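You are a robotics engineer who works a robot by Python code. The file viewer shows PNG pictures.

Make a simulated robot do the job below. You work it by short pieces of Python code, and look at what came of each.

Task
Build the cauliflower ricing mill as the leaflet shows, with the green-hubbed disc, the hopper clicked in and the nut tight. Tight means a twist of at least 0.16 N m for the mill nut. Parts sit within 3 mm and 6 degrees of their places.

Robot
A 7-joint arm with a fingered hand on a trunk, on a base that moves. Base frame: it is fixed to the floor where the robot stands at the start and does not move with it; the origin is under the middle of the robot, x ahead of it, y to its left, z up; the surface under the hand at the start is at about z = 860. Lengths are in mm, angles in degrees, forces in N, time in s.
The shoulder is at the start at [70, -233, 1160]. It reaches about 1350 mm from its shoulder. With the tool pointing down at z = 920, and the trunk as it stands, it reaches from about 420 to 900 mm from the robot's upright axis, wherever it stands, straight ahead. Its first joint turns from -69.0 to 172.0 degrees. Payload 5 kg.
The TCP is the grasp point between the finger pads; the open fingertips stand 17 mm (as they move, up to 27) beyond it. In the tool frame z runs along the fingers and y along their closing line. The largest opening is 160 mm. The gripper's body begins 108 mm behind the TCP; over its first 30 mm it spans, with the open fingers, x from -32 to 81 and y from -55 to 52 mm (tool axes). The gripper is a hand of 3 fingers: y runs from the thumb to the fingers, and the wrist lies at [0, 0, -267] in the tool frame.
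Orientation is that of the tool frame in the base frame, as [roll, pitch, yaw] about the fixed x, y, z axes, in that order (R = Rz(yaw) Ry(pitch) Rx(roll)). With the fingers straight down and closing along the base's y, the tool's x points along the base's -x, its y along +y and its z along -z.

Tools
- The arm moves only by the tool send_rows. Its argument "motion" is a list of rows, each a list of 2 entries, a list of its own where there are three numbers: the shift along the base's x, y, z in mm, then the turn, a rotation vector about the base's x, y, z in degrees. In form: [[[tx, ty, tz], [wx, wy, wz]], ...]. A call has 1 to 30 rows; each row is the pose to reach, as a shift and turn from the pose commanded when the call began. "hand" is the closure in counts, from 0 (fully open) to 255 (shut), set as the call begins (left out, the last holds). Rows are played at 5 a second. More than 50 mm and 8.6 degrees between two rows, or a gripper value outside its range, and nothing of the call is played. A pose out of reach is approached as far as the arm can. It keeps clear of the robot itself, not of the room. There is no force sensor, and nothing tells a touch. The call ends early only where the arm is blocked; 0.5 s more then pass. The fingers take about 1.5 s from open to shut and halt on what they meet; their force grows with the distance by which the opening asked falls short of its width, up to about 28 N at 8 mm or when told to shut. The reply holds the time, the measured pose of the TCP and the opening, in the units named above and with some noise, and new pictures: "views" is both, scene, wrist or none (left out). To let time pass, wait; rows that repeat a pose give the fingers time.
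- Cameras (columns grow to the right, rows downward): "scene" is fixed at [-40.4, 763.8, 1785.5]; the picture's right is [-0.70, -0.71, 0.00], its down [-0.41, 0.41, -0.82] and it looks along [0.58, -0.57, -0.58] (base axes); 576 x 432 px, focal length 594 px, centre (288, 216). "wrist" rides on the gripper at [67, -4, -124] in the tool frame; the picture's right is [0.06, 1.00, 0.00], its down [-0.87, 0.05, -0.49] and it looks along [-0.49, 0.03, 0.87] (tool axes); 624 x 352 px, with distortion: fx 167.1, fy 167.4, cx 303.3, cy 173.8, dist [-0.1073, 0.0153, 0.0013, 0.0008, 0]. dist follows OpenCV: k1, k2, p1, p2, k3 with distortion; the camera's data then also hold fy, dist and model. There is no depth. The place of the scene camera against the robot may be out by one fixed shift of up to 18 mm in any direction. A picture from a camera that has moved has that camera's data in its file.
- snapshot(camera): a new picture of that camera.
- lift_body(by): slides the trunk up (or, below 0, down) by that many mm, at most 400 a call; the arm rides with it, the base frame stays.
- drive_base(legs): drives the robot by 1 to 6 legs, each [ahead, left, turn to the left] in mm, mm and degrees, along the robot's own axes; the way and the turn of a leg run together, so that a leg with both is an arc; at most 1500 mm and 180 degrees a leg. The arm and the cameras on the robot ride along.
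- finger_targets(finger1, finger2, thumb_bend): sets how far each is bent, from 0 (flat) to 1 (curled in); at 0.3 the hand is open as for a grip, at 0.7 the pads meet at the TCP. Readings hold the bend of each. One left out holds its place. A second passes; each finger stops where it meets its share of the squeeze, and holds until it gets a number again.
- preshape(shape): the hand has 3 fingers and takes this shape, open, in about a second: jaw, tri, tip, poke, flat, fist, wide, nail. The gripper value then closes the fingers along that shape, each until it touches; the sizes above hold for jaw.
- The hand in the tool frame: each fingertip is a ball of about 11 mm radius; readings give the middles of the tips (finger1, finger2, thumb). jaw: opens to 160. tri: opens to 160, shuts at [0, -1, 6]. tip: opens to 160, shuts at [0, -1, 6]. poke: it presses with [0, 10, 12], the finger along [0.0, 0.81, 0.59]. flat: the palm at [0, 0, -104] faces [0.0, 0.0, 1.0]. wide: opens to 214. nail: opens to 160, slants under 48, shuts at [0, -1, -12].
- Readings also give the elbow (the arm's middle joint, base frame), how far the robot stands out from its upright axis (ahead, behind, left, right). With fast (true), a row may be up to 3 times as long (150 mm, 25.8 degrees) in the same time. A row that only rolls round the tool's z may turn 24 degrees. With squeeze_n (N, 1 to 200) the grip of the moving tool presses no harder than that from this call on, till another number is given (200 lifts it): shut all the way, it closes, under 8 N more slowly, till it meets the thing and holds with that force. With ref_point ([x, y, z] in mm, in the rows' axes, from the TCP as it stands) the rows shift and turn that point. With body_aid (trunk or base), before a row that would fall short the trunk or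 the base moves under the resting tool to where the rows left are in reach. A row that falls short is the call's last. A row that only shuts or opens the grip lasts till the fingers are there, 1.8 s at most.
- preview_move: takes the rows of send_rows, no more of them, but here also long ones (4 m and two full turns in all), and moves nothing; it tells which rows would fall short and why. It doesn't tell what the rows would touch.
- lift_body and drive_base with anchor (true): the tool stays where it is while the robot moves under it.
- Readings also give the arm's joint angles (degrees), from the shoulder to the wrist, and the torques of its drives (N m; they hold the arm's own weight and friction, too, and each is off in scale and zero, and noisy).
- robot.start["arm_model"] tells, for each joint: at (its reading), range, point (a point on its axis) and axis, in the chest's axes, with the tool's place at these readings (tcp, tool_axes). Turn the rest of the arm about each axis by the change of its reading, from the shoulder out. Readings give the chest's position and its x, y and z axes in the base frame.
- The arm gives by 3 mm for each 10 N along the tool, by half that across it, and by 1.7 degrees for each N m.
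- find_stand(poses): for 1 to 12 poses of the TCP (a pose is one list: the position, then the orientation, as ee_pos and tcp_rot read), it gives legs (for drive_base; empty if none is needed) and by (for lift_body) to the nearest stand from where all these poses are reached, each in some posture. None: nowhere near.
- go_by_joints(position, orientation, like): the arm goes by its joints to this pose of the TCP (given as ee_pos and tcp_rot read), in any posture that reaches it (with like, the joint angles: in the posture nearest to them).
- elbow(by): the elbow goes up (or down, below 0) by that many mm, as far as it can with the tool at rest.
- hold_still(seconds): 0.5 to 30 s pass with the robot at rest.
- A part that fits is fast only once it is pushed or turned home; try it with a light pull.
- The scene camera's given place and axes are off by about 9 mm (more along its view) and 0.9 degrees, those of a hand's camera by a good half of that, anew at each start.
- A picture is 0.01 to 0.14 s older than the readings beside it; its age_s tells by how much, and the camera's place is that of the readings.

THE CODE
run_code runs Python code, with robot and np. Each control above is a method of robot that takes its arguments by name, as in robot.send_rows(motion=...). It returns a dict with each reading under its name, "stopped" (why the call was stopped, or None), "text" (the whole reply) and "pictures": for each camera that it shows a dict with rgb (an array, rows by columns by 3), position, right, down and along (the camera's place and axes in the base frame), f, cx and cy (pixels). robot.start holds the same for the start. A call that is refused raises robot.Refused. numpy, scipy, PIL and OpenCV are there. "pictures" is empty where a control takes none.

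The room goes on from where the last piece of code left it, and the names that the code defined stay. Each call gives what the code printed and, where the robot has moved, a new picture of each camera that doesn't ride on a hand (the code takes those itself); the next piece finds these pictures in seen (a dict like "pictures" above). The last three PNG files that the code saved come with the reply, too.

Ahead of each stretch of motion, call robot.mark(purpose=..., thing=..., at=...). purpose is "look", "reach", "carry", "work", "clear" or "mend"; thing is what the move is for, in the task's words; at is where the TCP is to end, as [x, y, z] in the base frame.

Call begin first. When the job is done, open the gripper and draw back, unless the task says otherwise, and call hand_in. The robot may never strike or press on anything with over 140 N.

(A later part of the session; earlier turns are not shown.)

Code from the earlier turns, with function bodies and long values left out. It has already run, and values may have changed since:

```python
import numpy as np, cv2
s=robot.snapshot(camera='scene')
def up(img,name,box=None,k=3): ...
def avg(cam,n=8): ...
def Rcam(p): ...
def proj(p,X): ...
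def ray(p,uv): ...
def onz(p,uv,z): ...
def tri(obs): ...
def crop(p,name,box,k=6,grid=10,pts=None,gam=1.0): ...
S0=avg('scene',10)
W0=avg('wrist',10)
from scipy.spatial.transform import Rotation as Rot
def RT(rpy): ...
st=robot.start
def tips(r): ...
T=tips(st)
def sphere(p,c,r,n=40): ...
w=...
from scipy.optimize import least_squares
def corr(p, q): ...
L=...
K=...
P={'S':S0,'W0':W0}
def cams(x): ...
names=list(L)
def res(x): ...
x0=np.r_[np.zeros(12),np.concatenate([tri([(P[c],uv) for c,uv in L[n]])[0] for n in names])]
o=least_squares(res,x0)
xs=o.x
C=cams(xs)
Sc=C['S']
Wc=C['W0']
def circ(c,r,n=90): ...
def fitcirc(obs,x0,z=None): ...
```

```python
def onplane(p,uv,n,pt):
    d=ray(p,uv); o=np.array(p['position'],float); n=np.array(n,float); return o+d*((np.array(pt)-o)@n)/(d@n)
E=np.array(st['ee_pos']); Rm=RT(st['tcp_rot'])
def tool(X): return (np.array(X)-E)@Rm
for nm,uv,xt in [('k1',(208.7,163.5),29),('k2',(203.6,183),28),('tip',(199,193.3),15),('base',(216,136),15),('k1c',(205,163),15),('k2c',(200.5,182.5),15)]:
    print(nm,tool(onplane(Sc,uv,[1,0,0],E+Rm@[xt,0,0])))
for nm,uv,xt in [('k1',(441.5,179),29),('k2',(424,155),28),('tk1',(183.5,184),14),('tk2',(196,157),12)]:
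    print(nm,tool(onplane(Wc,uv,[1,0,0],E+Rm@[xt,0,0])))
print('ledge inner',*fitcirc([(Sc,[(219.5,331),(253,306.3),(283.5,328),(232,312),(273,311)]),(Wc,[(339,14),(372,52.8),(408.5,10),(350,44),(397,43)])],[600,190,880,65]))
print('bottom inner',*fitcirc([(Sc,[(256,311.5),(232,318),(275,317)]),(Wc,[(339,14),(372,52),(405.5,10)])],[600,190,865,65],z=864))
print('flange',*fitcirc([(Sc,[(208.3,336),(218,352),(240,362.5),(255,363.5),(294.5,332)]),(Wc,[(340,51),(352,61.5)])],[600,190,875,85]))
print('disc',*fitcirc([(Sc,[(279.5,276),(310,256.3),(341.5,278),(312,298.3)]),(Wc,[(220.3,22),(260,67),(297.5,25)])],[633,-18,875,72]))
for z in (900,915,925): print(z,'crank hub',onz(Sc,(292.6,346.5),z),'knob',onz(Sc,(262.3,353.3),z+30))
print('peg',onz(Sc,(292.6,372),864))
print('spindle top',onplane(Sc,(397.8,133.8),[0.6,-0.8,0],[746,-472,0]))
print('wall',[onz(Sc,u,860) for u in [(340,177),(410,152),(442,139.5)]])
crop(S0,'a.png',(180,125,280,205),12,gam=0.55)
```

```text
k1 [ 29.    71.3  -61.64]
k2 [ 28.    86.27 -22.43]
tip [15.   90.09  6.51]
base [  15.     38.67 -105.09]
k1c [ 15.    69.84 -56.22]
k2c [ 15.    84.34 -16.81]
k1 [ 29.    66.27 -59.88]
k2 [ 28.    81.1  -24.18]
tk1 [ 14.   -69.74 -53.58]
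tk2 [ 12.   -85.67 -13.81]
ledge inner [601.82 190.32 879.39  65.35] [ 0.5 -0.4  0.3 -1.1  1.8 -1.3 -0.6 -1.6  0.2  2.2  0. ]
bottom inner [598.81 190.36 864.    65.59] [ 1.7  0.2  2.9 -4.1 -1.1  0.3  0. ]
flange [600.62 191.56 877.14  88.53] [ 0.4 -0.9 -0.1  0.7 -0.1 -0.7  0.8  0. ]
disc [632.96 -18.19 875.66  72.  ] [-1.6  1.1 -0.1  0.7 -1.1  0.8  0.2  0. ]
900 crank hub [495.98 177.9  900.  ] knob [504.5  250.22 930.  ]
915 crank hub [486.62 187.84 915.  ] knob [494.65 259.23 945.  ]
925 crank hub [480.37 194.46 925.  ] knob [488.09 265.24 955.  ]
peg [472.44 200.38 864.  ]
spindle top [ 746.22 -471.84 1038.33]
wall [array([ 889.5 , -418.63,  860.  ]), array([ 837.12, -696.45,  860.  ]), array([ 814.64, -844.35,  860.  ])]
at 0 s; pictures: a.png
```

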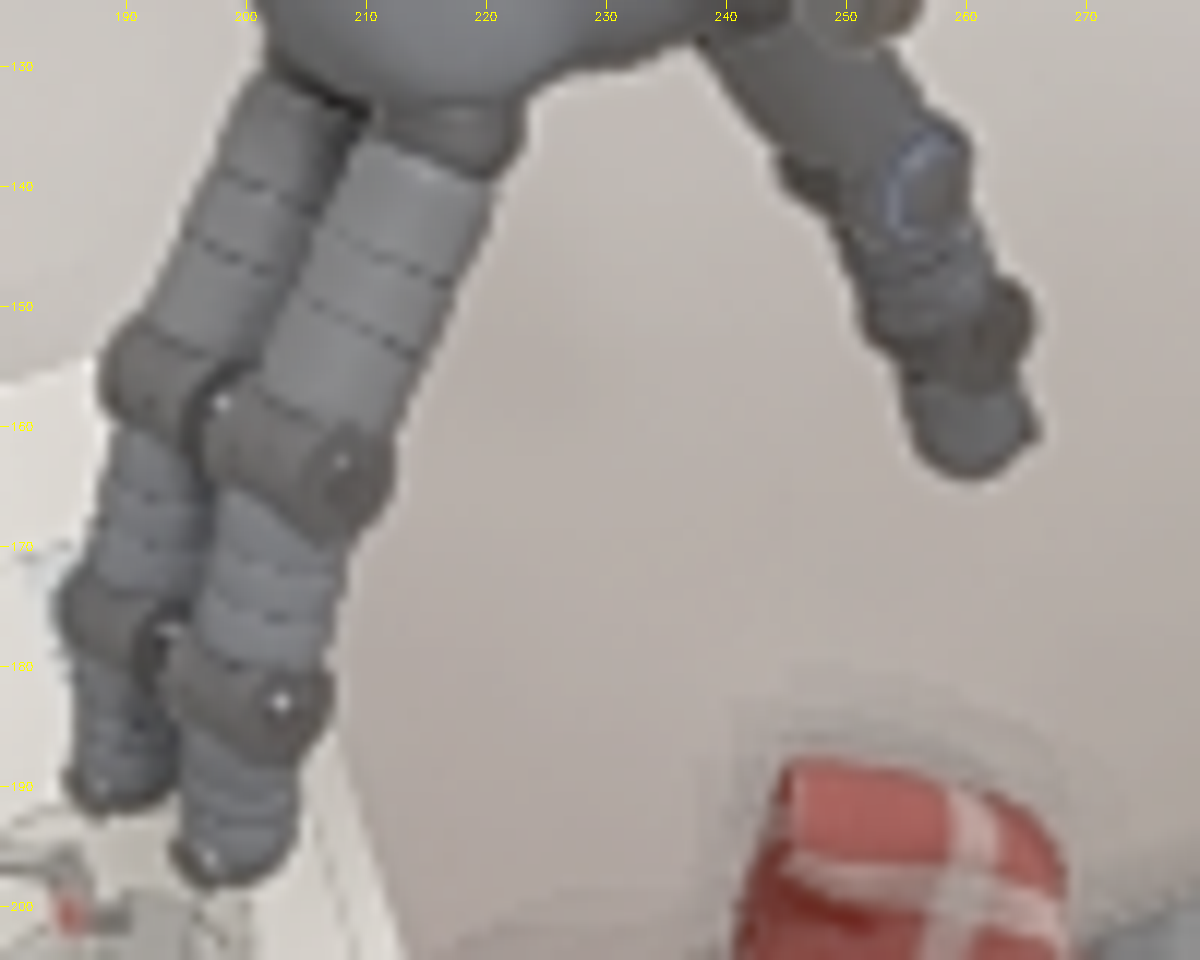

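```python
from scipy.interpolate import PchipInterpolator
cmd={'p':np.array(st['ee_pos'],float),'R':RT([180,0,180])}
last=st; LOG=[]
def Ryaw(y): return RT([180,0,y])
def mkrows(wps,v=35,w=7,ease=True,start=None,minrows=1):
    # wps: list of (pos,R); smooth path through them
    p0,R0=(cmd['p'],cmd['R']) if start is None else start
    Ps=[np.zeros(6)]
    for p,R in wps:
        Ps.append(np.r_[np.array(p,float)-p0,np.degrees(Rot.from_matrix(R@R0.T).as_rotvec())])
    Ps=np.array(Ps); d=np.diff(Ps,axis=0)
    seg=np.maximum(np.maximum(np.linalg.norm(d[:,:3],axis=1)/v,np.linalg.norm(d[:,3:],axis=1)/w),1e-6)
    s=np.r_[0,np.cumsum(seg)]
    f=PchipInterpolator(s,Ps) if len(s)>2 else (lambda t: np.outer(t/s[-1],Ps[-1]))
    ss=np.linspace(0,s[-1],400); Q=f(ss); dq=np.diff(Q,axis=0)
    al=np.r_[0,np.cumsum(np.maximum(np.linalg.norm(dq[:,:3],axis=1)/v,np.linalg.norm(dq[:,3:],axis=1)/w)+1e-9)]
    Lt=al[-1]
    n=max(minrows,int(np.ceil(Lt+(1 if ease and Lt>2 else 0))))
    sp=np.ones(n)
    if ease and n>=4: sp[0]=sp[-1]=0.5
    t=np.cumsum(sp)/sp.sum()*Lt
    Q=f(np.interp(t,al,ss))
    return [[list(map(float,np.round(q[:3],3))),list(map(float,np.round(q[3:],3)))] for q in Q]
def show(r):
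    print('t',r.get('t'),'pos',r['ee_pos'],'rot',r['tcp_rot'],'open',r['opening'],'stop',r['stopped'])
    print('  q',r['joint angles'],'tau',r['joint torques'],'tips',r['fingertips'])
def send(rows,**kw):
    global last
    r=robot.send_rows(motion=rows,**kw); last=r; LOG.append(r)
    cmd['p']=cmd['p']+np.array(rows[-1][0]); cmd['R']=Rot.from_rotvec(np.radians(rows[-1][1])).as_matrix()@cmd['R']
    return r
def go(wps,v=35,w=7,hold=0,minrows=1,quiet=False,**kw):
    rows=mkrows(wps,v,w,minrows=minrows); rows+= [rows[-1]]*hold
    r=send(rows,**kw)
    if not quiet: show(r); print('  cmd',cmd['p'],'err',np.array(r['ee_pos'])-cmd['p'])
    if r['stopped']: print(r['text'])
    return r
def prev(wps,v=140,w=25):
    r=robot.preview_move(motion=mkrows(wps,v,w)); print(r['text'])
prev([((601,191,1010),Ryaw(140)),((601,191,925),Ryaw(140))])
prev([((601,191,925),Ryaw(140)),((620,100,1130),Ryaw(140)),((746,-472,1130),Ryaw(140)),((746,-472,985),Ryaw(140))])
prev([((733,242,885),Ryaw(180))])
prev([((474,200,925),Ryaw(180))])
for n,uv,z in [('b1',(170.5,320),950),('b1',(220,384),950),('b1',(170.5,320),970),('b1',(220,384),970),('b1 foot',(221,410),862)]: print(n,onz(Sc,uv,z))
print(tri([(Sc,(170.5,320)),(Wc,(446,76))]))
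crop(S0,'a.png',(70,205,130,275),18,grid=0)
```

```text
every row is in reach
fingertips at the last pose, as now bent (base frame): [[646.0, 271.0, 920.0], [669.0, 252.0, 920.0], [541.0, 122.0, 922.0]]
every row is in reach
fingertips at the last pose, as now bent (base frame): [[791.0, -392.0, 980.0], [814.0, -411.0, 980.0], [686.0, -541.0, 982.0]]
every row is in reach
fingertips at the last pose, as now bent (base frame): [[717.0, 334.0, 880.0], [747.0, 334.0, 880.0], [732.0, 152.0, 882.0]]
every row is in reach
fingertips at the last pose, as now bent (base frame): [[458.0, 292.0, 920.0], [488.0, 292.0, 920.0], [473.0, 110.0, 922.0]]
b1 [674.55 332.55 950.  ]
b1 [491.24 361.21 950.  ]
b1 [656.99 342.86 970.  ]
b1 [478.12 370.83 970.  ]
b1 foot [502.51 354.88 862.  ]
(array([691.27, 323.92, 932.39]), [array([-0.6, -0.2]), array([-0.3, -0.6])])
at 0 s; pictures: scene, a.png
```

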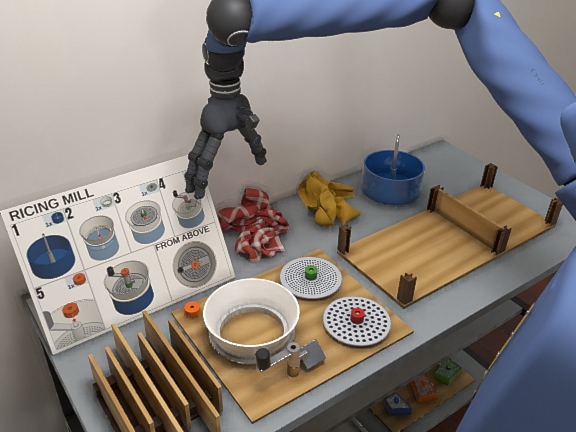

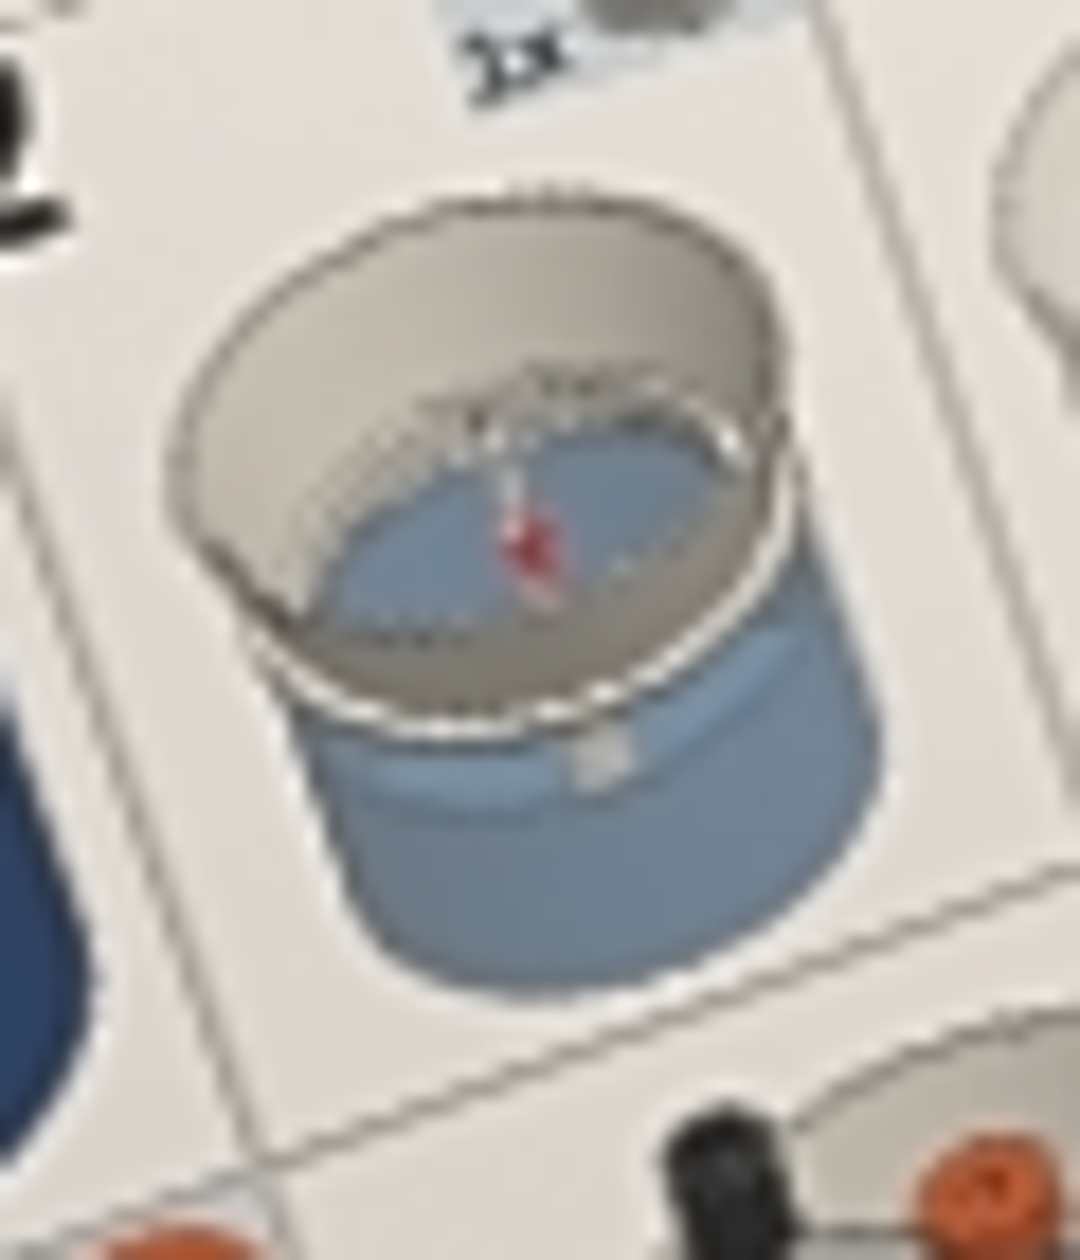

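```python
robot.mark(purpose='reach',thing='hopper',at=[601,191,930])
r=go([((640,170,1075),Ryaw(148)),((601,191,1015),Ryaw(140))],v=38)
r=robot.preshape(shape='wide'); show(r); last=r
def grab(name):
    w=robot.snapshot(camera='wrist')['pictures']['wrist']; s=robot.snapshot(camera='scene')['pictures']['scene']
    P[name]=w; SS[name]=s; RD[name]=last
    return w,s
SS={'W0':S0}; RD={'W0':st}
w,s=grab('W1')
def mount(name):
    r=RD[name]; p=P[name]; R=RT(r['tcp_rot'])
    return (p['position']-np.array(r['ee_pos']))@R, Rcam(p)@R
print(mount('W0'),mount('W1'))
crop(w,'a.png',(0,0,624,352),2,grid=20)
crop(s,'b.png',(150,130,380,390),5)
```

```text
t 2.9 pos [601.2, 193.5, 1016.7] rot [-179.8, 0.1, 139.9] open 160.0 stop None
  q [127.1, 2.7, -105.6, 105.4, -66.7, 31.9, 144.3] tau [40.88, 9.65, 13.38, -8.55, -0.09, 0.31, -0.29] tips [[14.8, 90.3, 6.2], [-15.3, 89.6, 6.0], [0.3, -91.5, 5.2]]
  cmd [ 601.  191. 1015.] err [0.2 2.5 1.7]
t 3.8 pos [600.9, 193.8, 1016.8] rot [-179.8, 0.1, 139.9] open 212.3 stop None
  q [127.1, 2.6, -105.5, 105.4, -66.7, 32.0, 144.3] tau [40.16, 10.65, 13.59, -8.37, 0.04, 0.29, -0.28] tips [[15.1, 118.3, -11.2], [-14.9, 117.2, -10.7], [0.4, -119.2, -15.2]]
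(array([  65.5,   -3.9, -126.6]), array([[ 0.06,  1.  , -0.  ],
       [-0.87,  0.05, -0.49],
       [-0.49,  0.03,  0.87]])) (array([  65.92,   -6.98, -125.59]), array([[ 0.06,  1.  ,  0.  ],
       [-0.87,  0.05, -0.49],
       [-0.49,  0.03,  0.87]]))
at 4 s; pictures: scene, a.png, b.png
```

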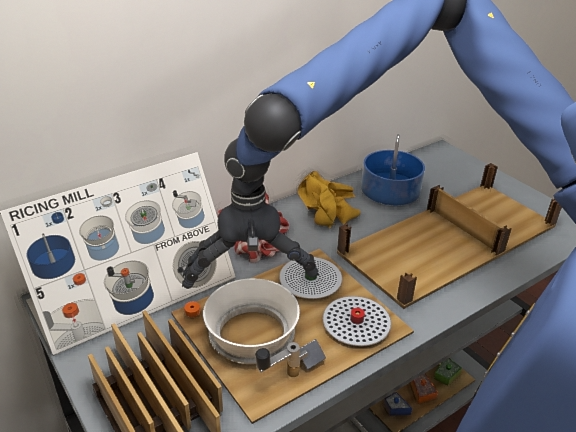

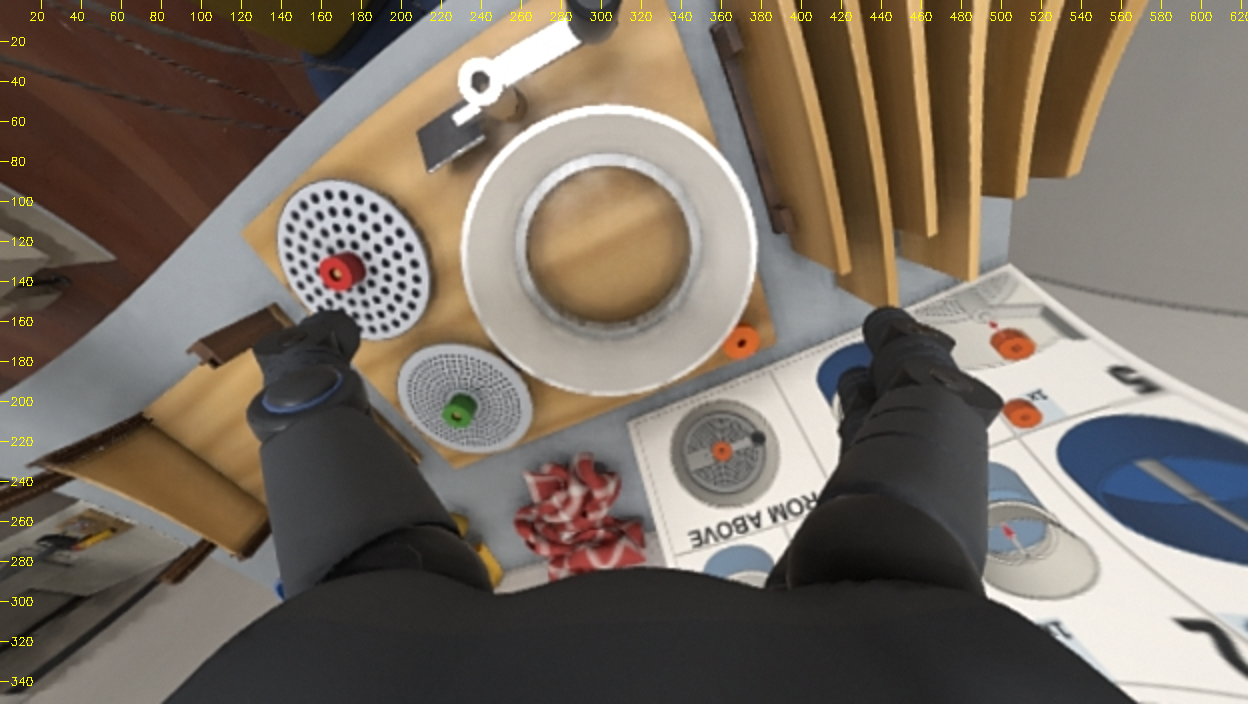

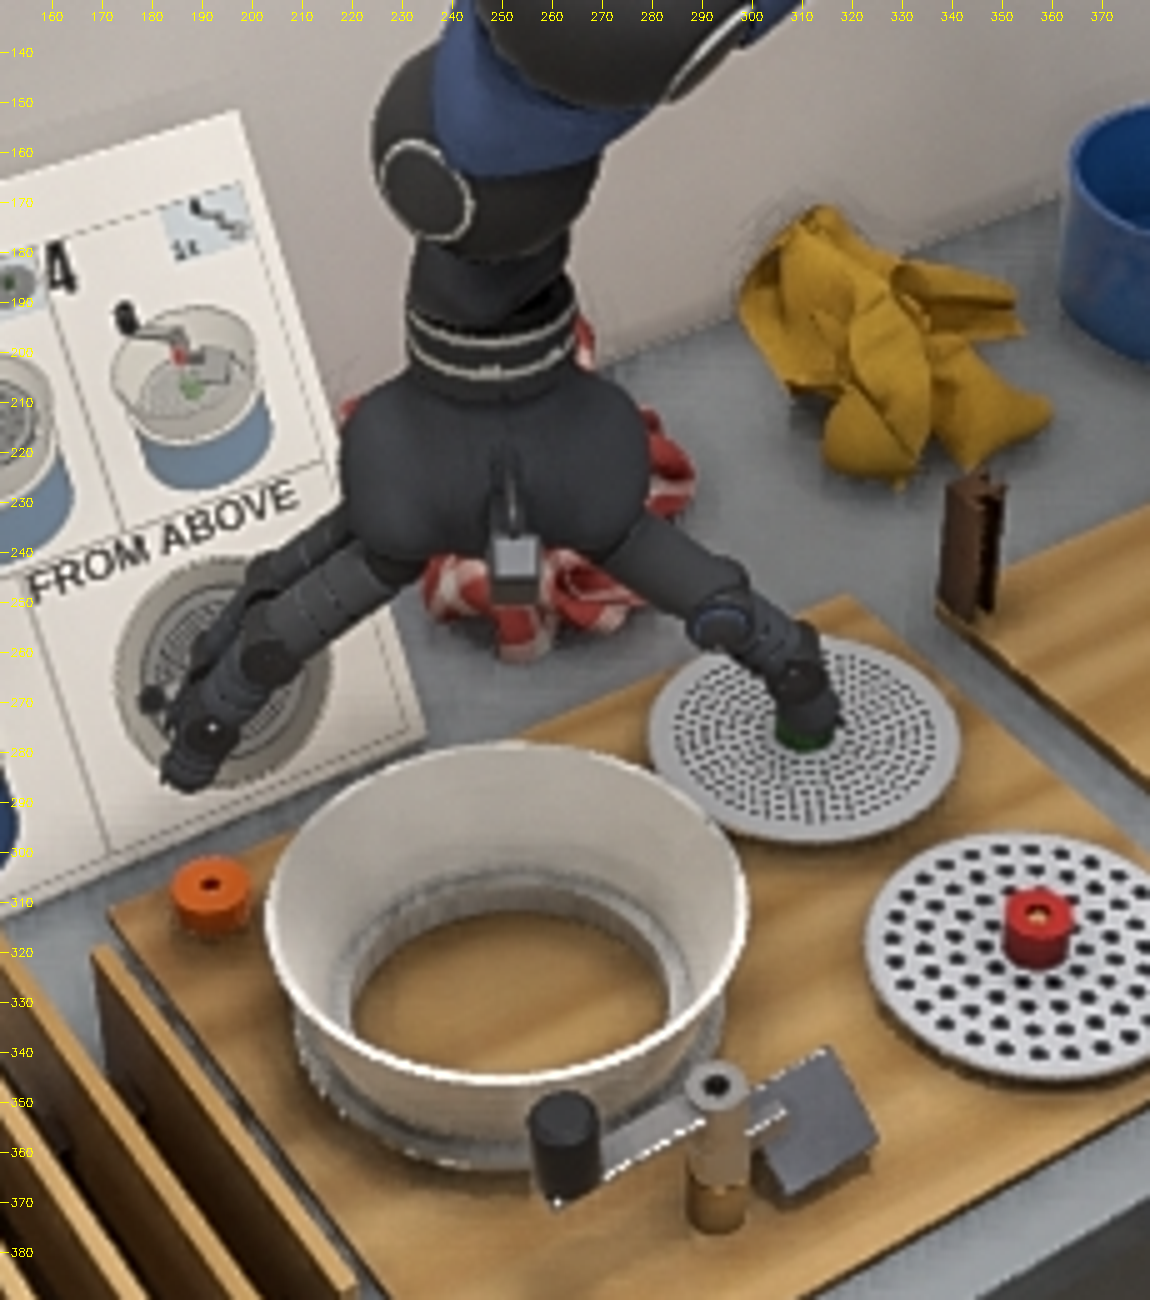

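```python
print(last['text']); print(LOG[0]['text'])
np.set_printoptions(precision=4)
print(mount('W0')[1],mount('W1')[1],sep='\n'); print(Rcam(P['W0']),Rcam(P['W1']),P['W1']['position'],P['W1']['age_s'])
np.set_printoptions(precision=2)
crop(P['W1'],'a.png',(110,0,320,150),6)
crop(P['W1'],'b.png',(190,140,400,250),6)
crop(P['W1'],'c.png',(400,150,624,320),6)
```

```text
t: 3.8
ee_pos: [600.9, 193.8, 1016.8]
tcp_rot: [-179.8, 0.1, 139.9]
opening: 212.3
shape: wide
bend: [0.08, 0.08, 0.0]
fingertips: [[15.1, 118.3, -11.2], [-14.9, 117.2, -10.7], [0.4, -119.2, -15.2]]
joint angles: [127.1, 2.6, -105.5, 105.4, -66.7, 32.0, 144.3]
joint torques: [40.16, 10.65, 13.59, -8.37, 0.04, 0.29, -0.28]
elbow: [524.4, -222.3, 1491.5]
trunk travel left (down, up): [-550.0, 390.0]
robot x, y, heading: [-0.9, -0.6, 0.2]
stands out: [706.0, 280.0, 311.0, 314.0]
chest position: [4.0, -1.1, 1160.3]
chest axes: [[1.0, 0.0, -0.0043], [0.0, 1.0, 0.0012], [0.0043, -0.0012, 1.0]]
t: 2.9
ee_pos: [601.2, 193.5, 1016.7]
tcp_rot: [-179.8, 0.1, 139.9]
opening: 160.0
shape: jaw
bend: [0.3, 0.3, 0.3]
fingertips: [[14.8, 90.3, 6.2], [-15.3, 89.6, 6.0], [0.3, -91.5, 5.2]]
joint angles: [127.1, 2.7, -105.6, 105.4, -66.7, 31.9, 144.3]
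joint torques: [40.88, 9.65, 13.38, -8.55, -0.09, 0.31, -0.29]
elbow: [524.4, -222.3, 1491.5]
joints allow a turn about the tool's z of: [30.0, -300.0]
trunk travel left (down, up): [-550.0, 390.0]
robot x, y, heading: [-0.9, -0.6, 0.2]
stands out: [687.0, 280.0, 288.0, 315.0]
chest position: [4.0, -1.0, 1160.3]
chest axes: [[1.0, 0.0001, -0.0042], [-0.0001, 1.0, 0.0012], [0.0042, -0.0012, 1.0]]
[[ 0.062   0.9981 -0.0007]
 [-0.8701  0.0537 -0.49  ]
 [-0.489   0.031   0.8717]]
[[ 0.0621  0.9981  0.001 ]
 [-0.8696  0.0546 -0.4907]
 [-0.4898  0.0296  0.8713]]
[[-0.062   0.9981  0.0007]
 [ 0.8701  0.0537  0.49  ]
 [ 0.489   0.031  -0.8717]] [[ 0.5954  0.8034 -0.0046]
 [ 0.7008 -0.5165  0.492 ]
 [ 0.3929 -0.2962 -0.8706]] [ 546.1  231.4 1142.3] 0.03
at 4 s; pictures: a.png, b.png, c.png
```

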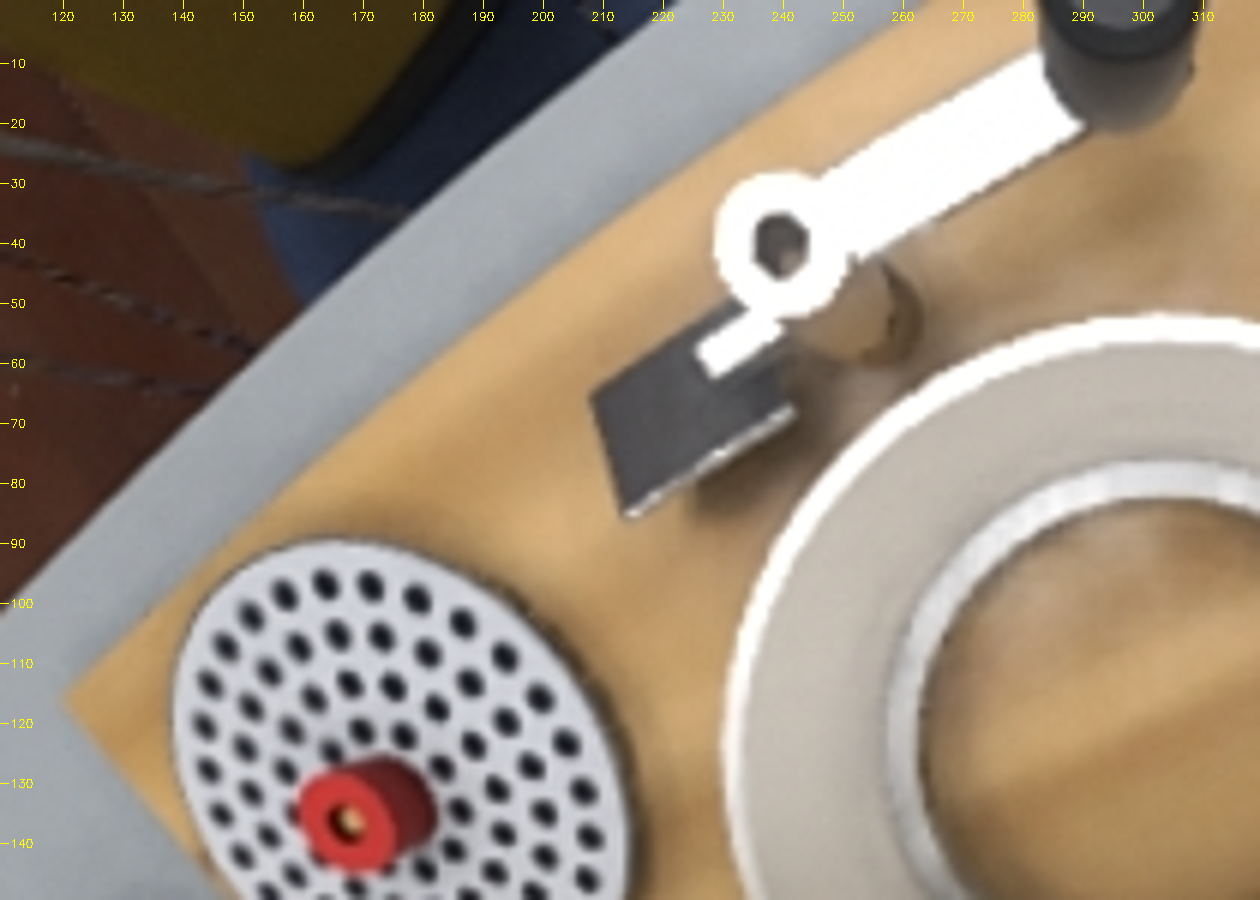

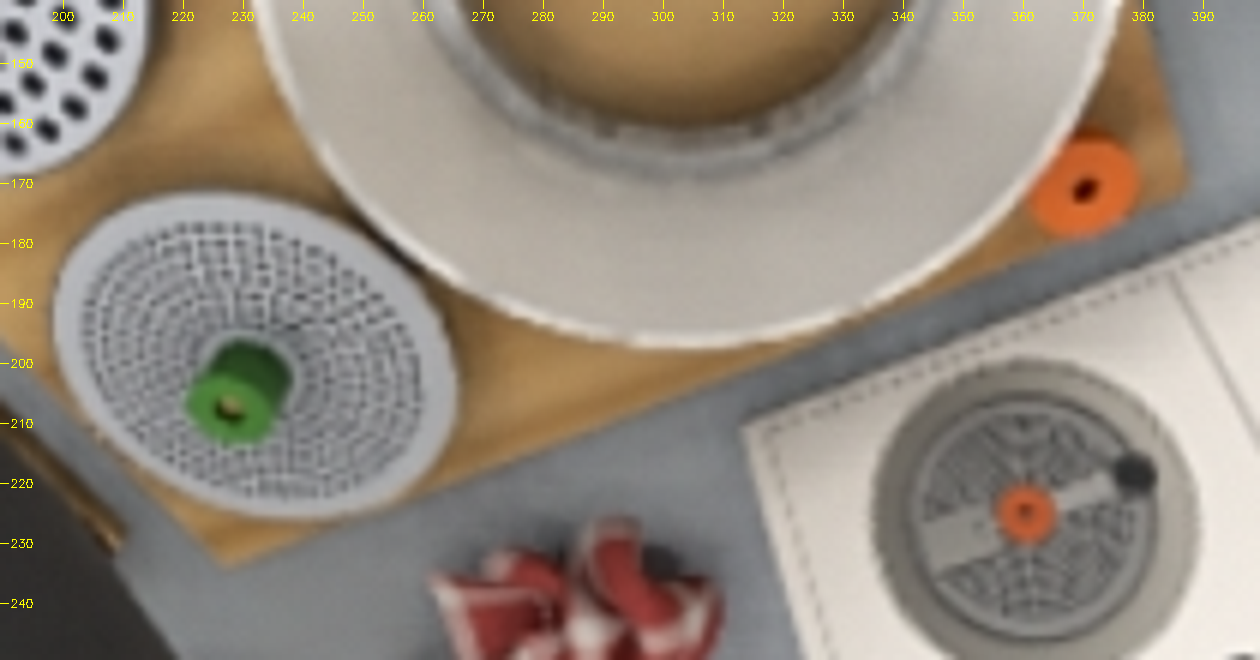

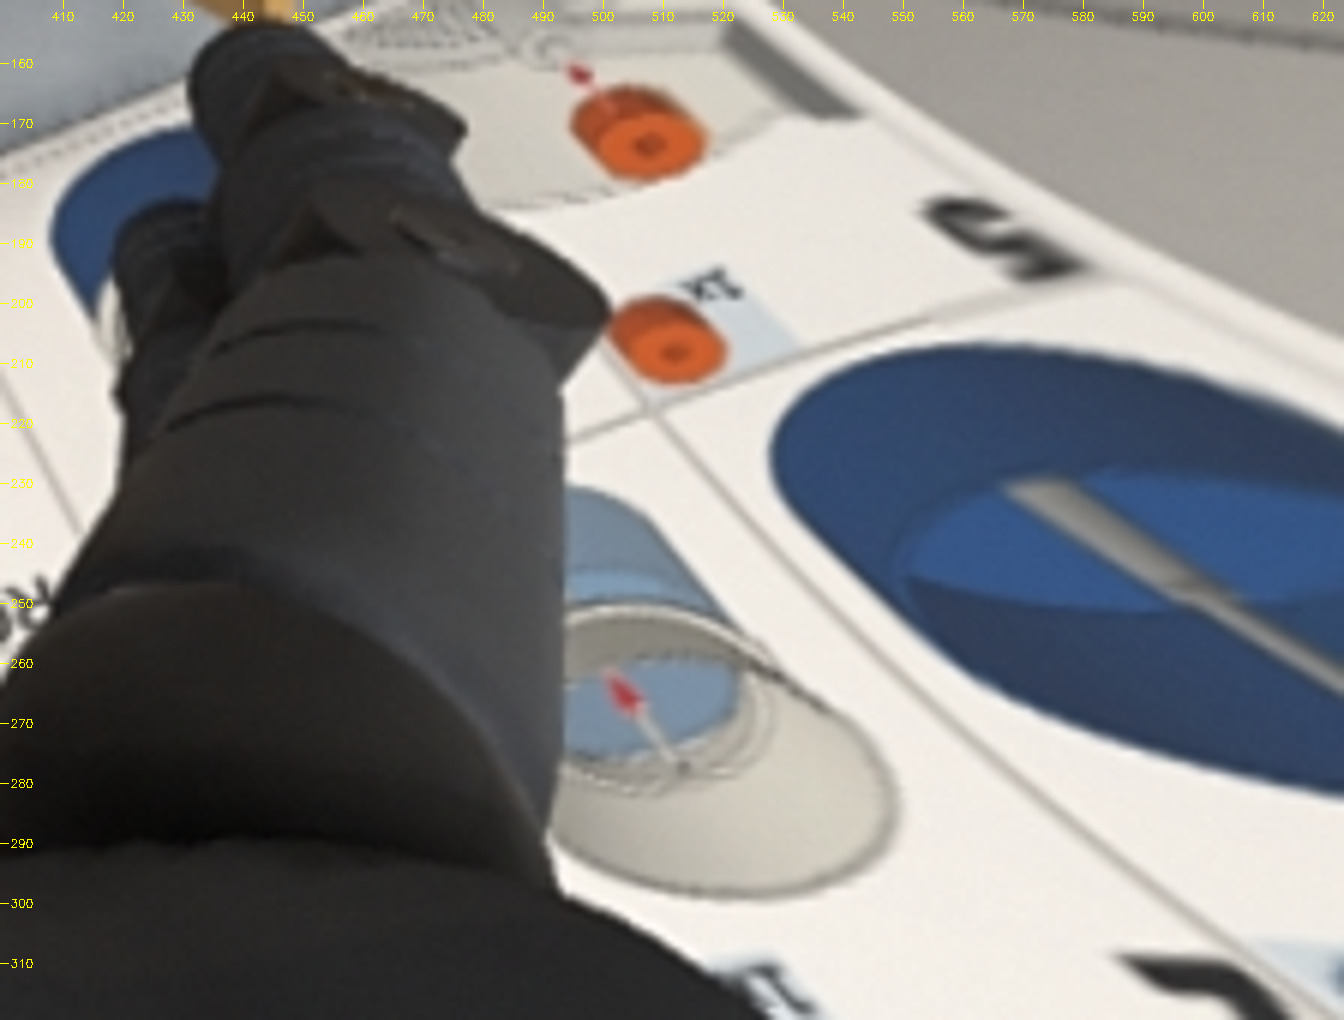

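```python
from scipy.ndimage import map_coordinates, gaussian_filter
def cent(p,uv,rad,fn):
    im=p['rgb'].astype(float); u,v=uv
    for it in range(3):
        yy,xx=np.mgrid[int(v-rad-1):int(v+rad+2),int(u-rad-1):int(u+rad+2)]
        a=fn(im[yy,xx]); m=(xx-u)**2+(yy-v)**2<=rad**2
        lo,hi=a[m].min(),a[m].max(); wt=np.clip((a-lo)/(hi-lo)-0.35,0,0.3)*m
        u,v=(wt*xx).sum()/wt.sum(),(wt*yy).sum()/wt.sum()
    return (round(u,2),round(v,2))
dark=lambda a:-a.sum(-1); orange=lambda a:a[...,0]-a[...,2]; lum=lambda a:a.mean(-1)
L['hub'].append(('W1',(227.9,207.3))); L['nut'].append(('W1',(370.3,171))); L['trayFR'].append(('W1',(227.5,234))); L['trayFL'].append(('W1',(388,171))); L['leafBR'].append(('W1',(313.3,211)))
L['red']=[('S',(357,312.3)),('W1',(167.5,136.2))]; L['trayNR']=[('S',(413.3,330.6)),('W1',(120,116))]
L['crank']=[('S',(292.6,346.5)),('W1',(239.6,40.3))]; L['bl1']=[('S',(315,338.7)),('W1',(214,86))]; L['bl2']=[('S',(325.5,357.5)),('W1',(207.8,66))]
L['lfnut']=[('S',cent(S0,(194.5,265.7),6,orange)),('W0',cent(W0,(352.5,128.8),7,orange)),('W1',cent(P['W1'],(360.4,224.7),8,orange))]
L['lfknob']=[('S',cent(S0,(180,269.5),4,dark)),('W0',cent(W0,(368.7,133.5),4,dark)),('W1',cent(P['W1'],(378.5,218.5),5,dark))]
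L['lfnut5']=[('S',cent(S0,(79,279),9,orange)),('W1',cent(P['W1'],(510.5,206),12,orange))]
L['b1']=[('S',(170.5,320)),('W0',(446,76))]
print(L['lfnut'],L['lfknob'],L['lfnut5'])
T1=tips(RD['W1'])
K.append(('S',T1[0],(187.6,283.2),1.0))
MOUNT=(np.array([67,-4,-124.]),mount('W0')[1])
def fromtcp(name):
    r=RD[name]; R=RT(r['tcp_rot']); p=dict(P[name]); p['position']=np.array(r['ee_pos'])+R@mount('W0')[0]
    p['right'],p['down'],p['along']=MOUNT[1]@R.T; return p
def bundle(usetcp=False,sp=0.7,sr=0.08,verbose=True):
    names=list(L); views=[k for k in P if k!='S' and any(c==k for n in names for c,_ in L[n])]
    base={k:(fromtcp(k) if usetcp and k!='S' else P[k]) for k in P}
    nv=len(views); o0=12+6*nv
    def cams(x):
        C={'S':corr(base['S'],x[:6])}
        for k in P:
            if k=='S': continue
            q=x[6:12].copy()
            if k in views: j=views.index(k); q=q+x[12+6*j:18+6*j]
            C[k]=corr(base[k],q)
        return C
    def res(x):
        C=cams(x); r=[x[:3]/0.6,x[3:6]/10,x[6:9]/0.35,x[9:12]/3,(x[12:o0].reshape(-1,6)/np.array([sr]*3+[sp]*3)).ravel()]
        for i,n in enumerate(names):
            X=x[o0+3*i:o0+3+3*i]
            for c,uv in L[n]: r.append((proj(C[c],X)[0]-uv)/(0.7 if n[:4] in('tray','leaf','b1','bl1','bl2','shou') else 0.35))
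            if n.startswith('tray'): r.append([(X[2]-864)/4])
        for c,X,uv,sg in K: r.append((proj(C[c],X)[0]-uv)/sg)
        return np.concatenate(r)
    x0=np.r_[np.zeros(o0),np.concatenate([tri([(P[c],uv) for c,uv in L[n]])[0] for n in names])]
    o=least_squares(res,x0,loss='soft_l1',f_scale=1.5); x=o.x; C=cams(x)
    X={n:x[o0+3*i:o0+3+3*i] for i,n in enumerate(names)}
    print('cost',o.cost,'S',x[:6],'W',x[6:12]); 
    if verbose:
        print({k:x[12+6*j:18+6*j] for j,k in enumerate(views)})
        for n in names: print(n,X[n],[ (c,np.round(proj(C[c],X[n])[0]-uv,1).tolist()) for c,uv in L[n]])
        print([np.round(proj(C[c],Xk)[0]-uv,1).tolist() for c,Xk,uv,sg in K])
    return C,X,x
C2,X2,x2=bundle(True,verbose=False)
C,X,xs=bundle(False)
```

```text
[('S', (np.float64(194.64), np.float64(263.98))), ('W0', (np.float64(352.42), np.float64(128.49))), ('W1', (np.float64(360.62), np.float64(225.19)))] [('S', (np.float64(180.22), np.float64(269.68))), ('W0', (np.float64(368.39), np.float64(132.98))), ('W1', (np.float64(378.29), np.float64(218.77)))] [('S', (np.float64(78.95), np.float64(278.28))), ('W1', (np.float64(510.74), np.float64(206.91)))]
cost 10.221027637230094 S [ 0.28 -1.09  0.77  5.52  6.47 -0.41] W [-0.23 -0.13 -0.29 -2.66  1.54 -0.69]
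cost 12.876707675799906 S [ 0.35 -1.01  1.06  8.01  4.63 -2.69] W [-0.31 -0.22 -0.05 -1.92  1.86 -1.47]
{'W0': array([-0.04,  0.03,  0.01, -0.78, -0.49, -0.11]), 'W1': array([ 0.03, -0.04, -0.01,  0.62,  0.62,  0.04])}
hub [631.28 -19.26 895.2 ] [('S', [-0.1, 0.3]), ('W0', [-0.1, -0.2]), ('W1', [0.2, 0.3])]
nut [731.08 243.39 883.73] [('S', [0.3, 0.2]), ('W0', [0.1, 0.1]), ('W1', [0.1, 0.1])]
trayFR [ 698.4  -121.45  862.85] [('S', [-0.2, -0.3]), ('W0', [-0.1, -0.1]), ('W1', [0.0, -0.3])]
trayFL [766.16 273.24 863.84] [('S', [-0.3, -0.1]), ('W0', [-0.1, -0.3]), ('W1', [-0.1, 0.1])]
shoulder [ 746.53 -479.3   930.03] [('S', [0.1, -0.4]), ('W0', [0.1, -0.1])]
leafBR [761.96  98.13 861.41] [('S', [-0.2, -0.6]), ('W0', [-0.2, -0.1]), ('W1', [0.1, -0.6])]
red [469.44   9.68 895.6 ] [('S', [-0.1, 0.1]), ('W1', [-0.1, 0.1])]
trayNR [372.19 -64.33 862.28] [('S', [-0.0, -0.2]), ('W1', [-0.0, -0.1])]
crank [470.76 202.06 937.  ] [('S', [0.1, -0.0]), ('W1', [0.0, -0.0])]
bl1 [474.72 133.46 904.16] [('S', [0.2, -0.1]), ('W1', [0.1, -0.1])]
bl2 [442.26 135.98 877.96] [('S', [0.1, -0.1]), ('W1', [0.1, -0.0])]
lfnut [806.37 175.28 916.46] [('S', [0.1, -0.0]), ('W0', [0.1, 0.1]), ('W1', [-0.1, -0.1])]
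lfknob [812.73 210.33 916.23] [('S', [0.1, 0.0]), ('W0', [0.0, 0.0]), ('W1', [0.0, -0.0])]
lfnut5 [878.07 409.17 969.01] [('S', [0.0, 0.1]), ('W1', [0.0, 0.1])]
b1 [688.93 325.52 932.51] [('S', [-0.7, -0.3]), ('W0', [-0.3, -0.6])]
[[0.2, -0.2], [0.5, -0.4], [-0.3, 0.0], [-1.1, -0.2], [-1.3, -0.6], [-0.2, 0.0], [-1.3, -1.2]]
at 4 s; pictures: none, as the robot has not moved
```

```python
def edges(p,c,r,ang=(0,360),n=90,sr=3,fn=lum,sign=0,thr=3,nrm=None):
    t=np.radians(np.linspace(ang[0],ang[1],n,endpoint=False))
    e=np.c_[np.cos(t),np.sin(t),0*t]; tg=np.c_[-np.sin(t),np.cos(t),0*t]
    X=np.array(c[:3])+r*e; U=proj(p,X); Tg=proj(p,X+0.2*tg)-U; Tg/=np.linalg.norm(Tg,axis=1)[:,None]
    N=np.c_[Tg[:,1],-Tg[:,0]]; N*=np.sign(((proj(p,X+0.2*e)-U)*N).sum(1))[:,None]
    im=gaussian_filter(fn(p['rgb'].astype(float)),0.5); out=[]
    s=np.arange(-sr-1,sr+1.01,0.1); H,Wd=im.shape
    for u,nn in zip(U,N):
        q=u+s[:,None]*nn
        if q.min()<1 or q[:,0].max()>Wd-2 or q[:,1].max()>H-2: continue
        pr=map_coordinates(im,[q[:,1],q[:,0]],order=3,prefilter=False); g=np.gradient(pr,0.1)
        g=np.abs(g) if sign==0 else g*sign
        i=10+np.argmax(g[10:-10])
        if g[i]<thr or i<=10 or i>=len(s)-11: continue
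        out.append(q[i])
    return np.array(out).reshape(-1,2)
def rays(p,U):
    U=np.array(U,float).reshape(-1,2); xd=(U[:,0]-p['cx'])/p['f']; yd=(U[:,1]-p['cy'])/p.get('fy',p['f']); x,y=xd.copy(),yd.copy()
    if 'dist' in p:
        k1,k2,p1,p2,k3=p['dist']
        for i in range(60):
            r2=x*x+y*y; d=1+k1*r2+k2*r2*r2
            x,y=(xd-2*p1*x*y-p2*(r2+2*x*x))/d,(yd-p1*(r2+2*y*y)-2*p2*x*y)/d
    return np.c_[x,y,np.ones_like(x)]@Rcam(p)
def cres(p,U,D,c,r):
    o=np.array(p['position']); Q=o+D*((c[2]-o[2])/D[:,2])[:,None]
    e=Q-np.array(c[:3]); rr=np.linalg.norm(e,axis=1); e/=rr[:,None]
    X=np.array(c[:3])+r*e; U0=proj(p,X); Tg=proj(p,X+0.2*np.c_[-e[:,1],e[:,0],0*rr])-U0; Tg/=np.linalg.norm(Tg,axis=1)[:,None]
    return ((U-U0)*np.c_[Tg[:,1],-Tg[:,0]]).sum(1)
def fitc(views,x0,fix={},it=3,**kw):
    # views: list of (cam, dict of edge options)
    x=np.array(x0,float)
    for k,v in fix.items(): x[k]=v
    free=[i for i in range(4) if i not in fix]
    for j in range(it):
        Es=[edges(p,x[:3],x[3],**{**kw,**o}) for p,o in views]; Ds=[rays(p,U) for (p,o),U in zip(views,Es)]
        def f(y):
            z=x.copy(); z[free]=y
            return np.concatenate([cres(p,U,D,z[:3],z[3]) for (p,o),U,D in zip(views,Es,Ds) if len(U)])
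        o=least_squares(f,x[free],loss='cauchy',f_scale=0.4); x[free]=o.x
    print('  n',[len(e) for e in Es],'med res',np.round(np.median(np.abs(o.fun)),2))
    return x,Es
for CC in (C,C2):
    h,Es=fitc([(CC['W1'],{}),(CC['W0'],{}),(CC['S'],dict(sr=1.5))],[599,192,934,97],sign=-1,sr=2.5); print('hopper',h)
    d,_=fitc([(CC['W1'],{}),(CC['W0'],{}),(CC['S'],dict(sr=1.5))],[631,-19,875,72],sign=-1,sr=2.5,fn=lambda a:a[...,2]); print('disc',d)
    b,Eb=fitc([(CC['W0'],dict(sr=4)),(CC['S'],dict(sr=2))],[746,-476,942,82],sign=1,fn=lambda a:a[...,1]); print('bowl inner',b)
crop(P['W1'],'a.png',(220,40,400,210),6,pts=Es[0])
print('hopper in tool', (h[:3]-np.array(last['ee_pos']))@RT(last['tcp_rot']))
crop(S0,'b.png',(340,120,450,220),10,pts=Eb[1])
```

```text
n [90, 45, 90] med res 0.1
hopper [598.53 191.98 933.91  96.44]
  n [90, 61, 88] med res 0.2
disc [631.74 -19.01 874.94  71.83]
  n [46, 90] med res 0.2
bowl inner [ 747.32 -477.46  941.48   80.86]
  n [90, 45, 90] med res 0.1
hopper [600.06 192.96 933.91  96.34]
  n [90, 61, 87] med res 0.2
disc [632.36 -17.86 874.81  71.69]
  n [46, 90] med res 0.19
bowl inner [ 745.31 -475.07  941.5    80.78]
hopper in tool [ 0.25 -0.89 82.9 ]
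at 4 s; pictures: a.png, b.png
```

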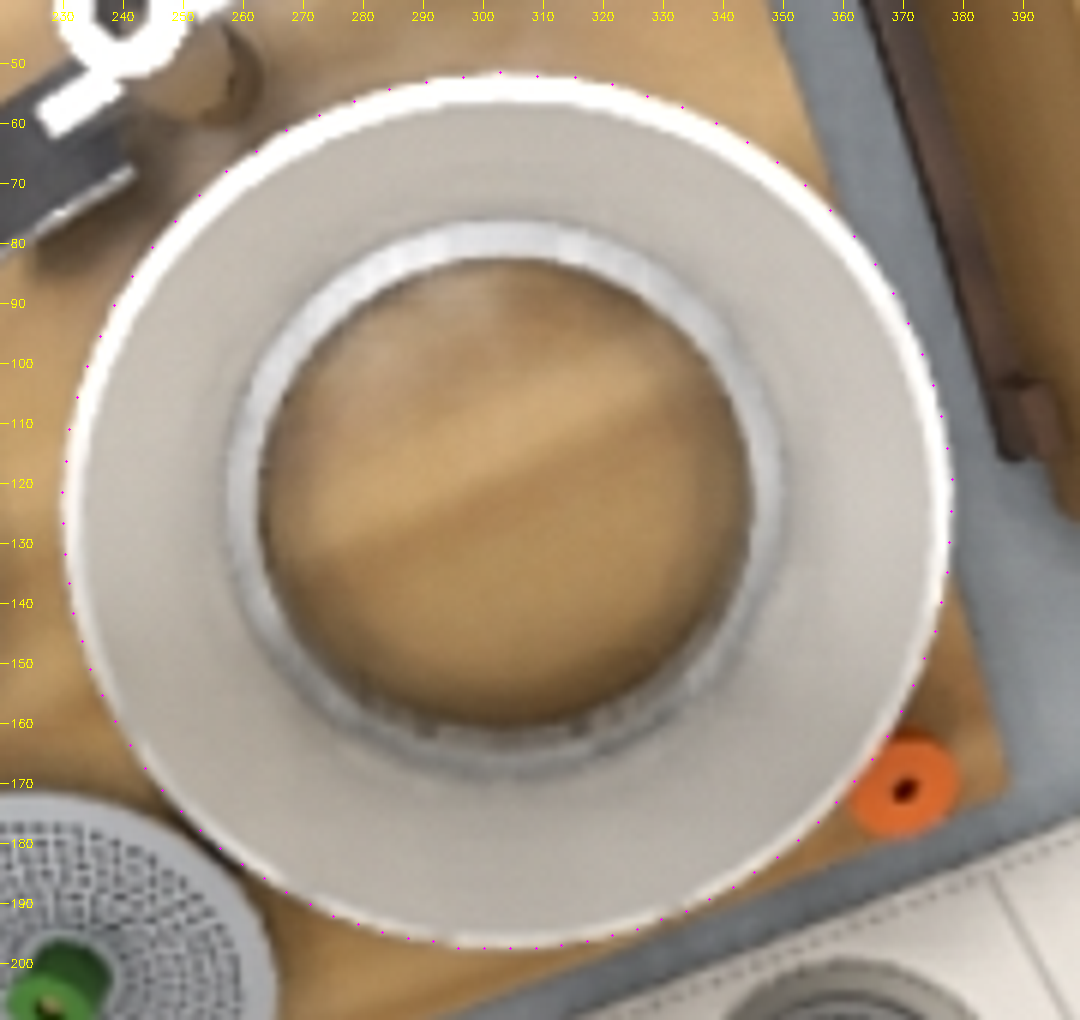

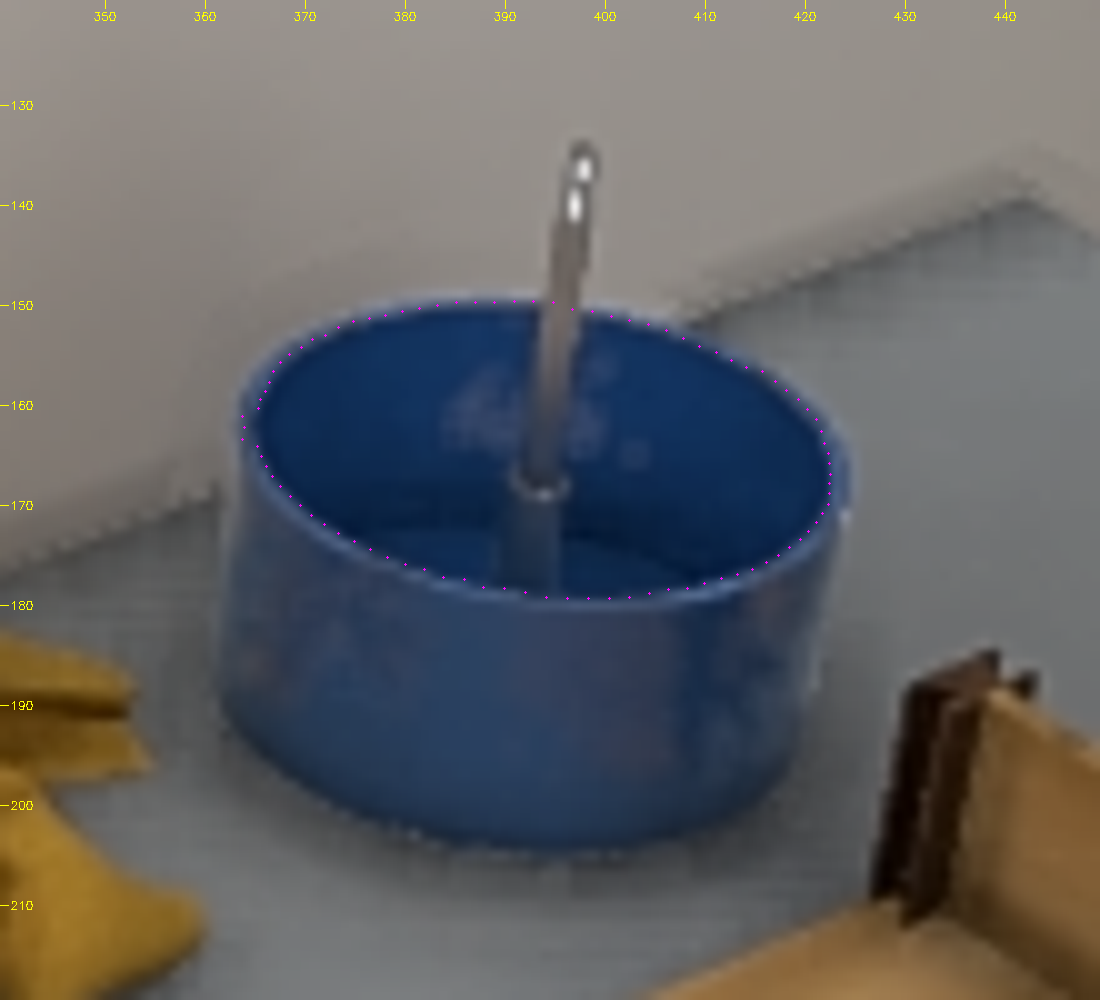

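```python
r=go([(cmd['p']+[-0.6,-0.3,-95],cmd['R'])],v=28)
grab('W2')
r=send([[[0,0,0],[0,0,0]]],hand=45); show(r); print(r['bend'])
w,s=grab('W3')
crop(w,'a.png',(0,0,624,352),2,grid=20)
crop(s,'b.png',(170,220,340,390),7)
```

```text
t 5.3 pos [599.8, 192.9, 922.9] rot [-179.8, 0.1, 139.9] open 213.4 stop None
  q [120.6, 1.4, -108.8, 107.5, -63.9, 23.8, 146.6] tau [42.95, 9.01, 14.6, -6.6, 0.09, 0.15, -0.18] tips [[15.5, 119.3, -11.9], [-15.4, 119.0, -12.7], [0.4, -119.2, -15.2]]
  cmd [600.4 190.7 920. ] err [-0.6  2.2  2.9]
t 6.5 pos [600.2, 192.4, 924.2] rot [-179.8, 0.1, 140.1] open 192.9 stop None
  q [120.7, 1.4, -108.8, 107.5, -63.9, 23.9, 146.5] tau [40.85, 8.24, 13.24, -6.49, -0.04, 0.43, -0.22] tips [[14.4, 105.4, -2.7], [-15.0, 105.6, -3.2], [0.3, -105.9, -5.2]]
[0.19, 0.2, 0.07]
at 7 s; pictures: scene, a.png, b.png
```

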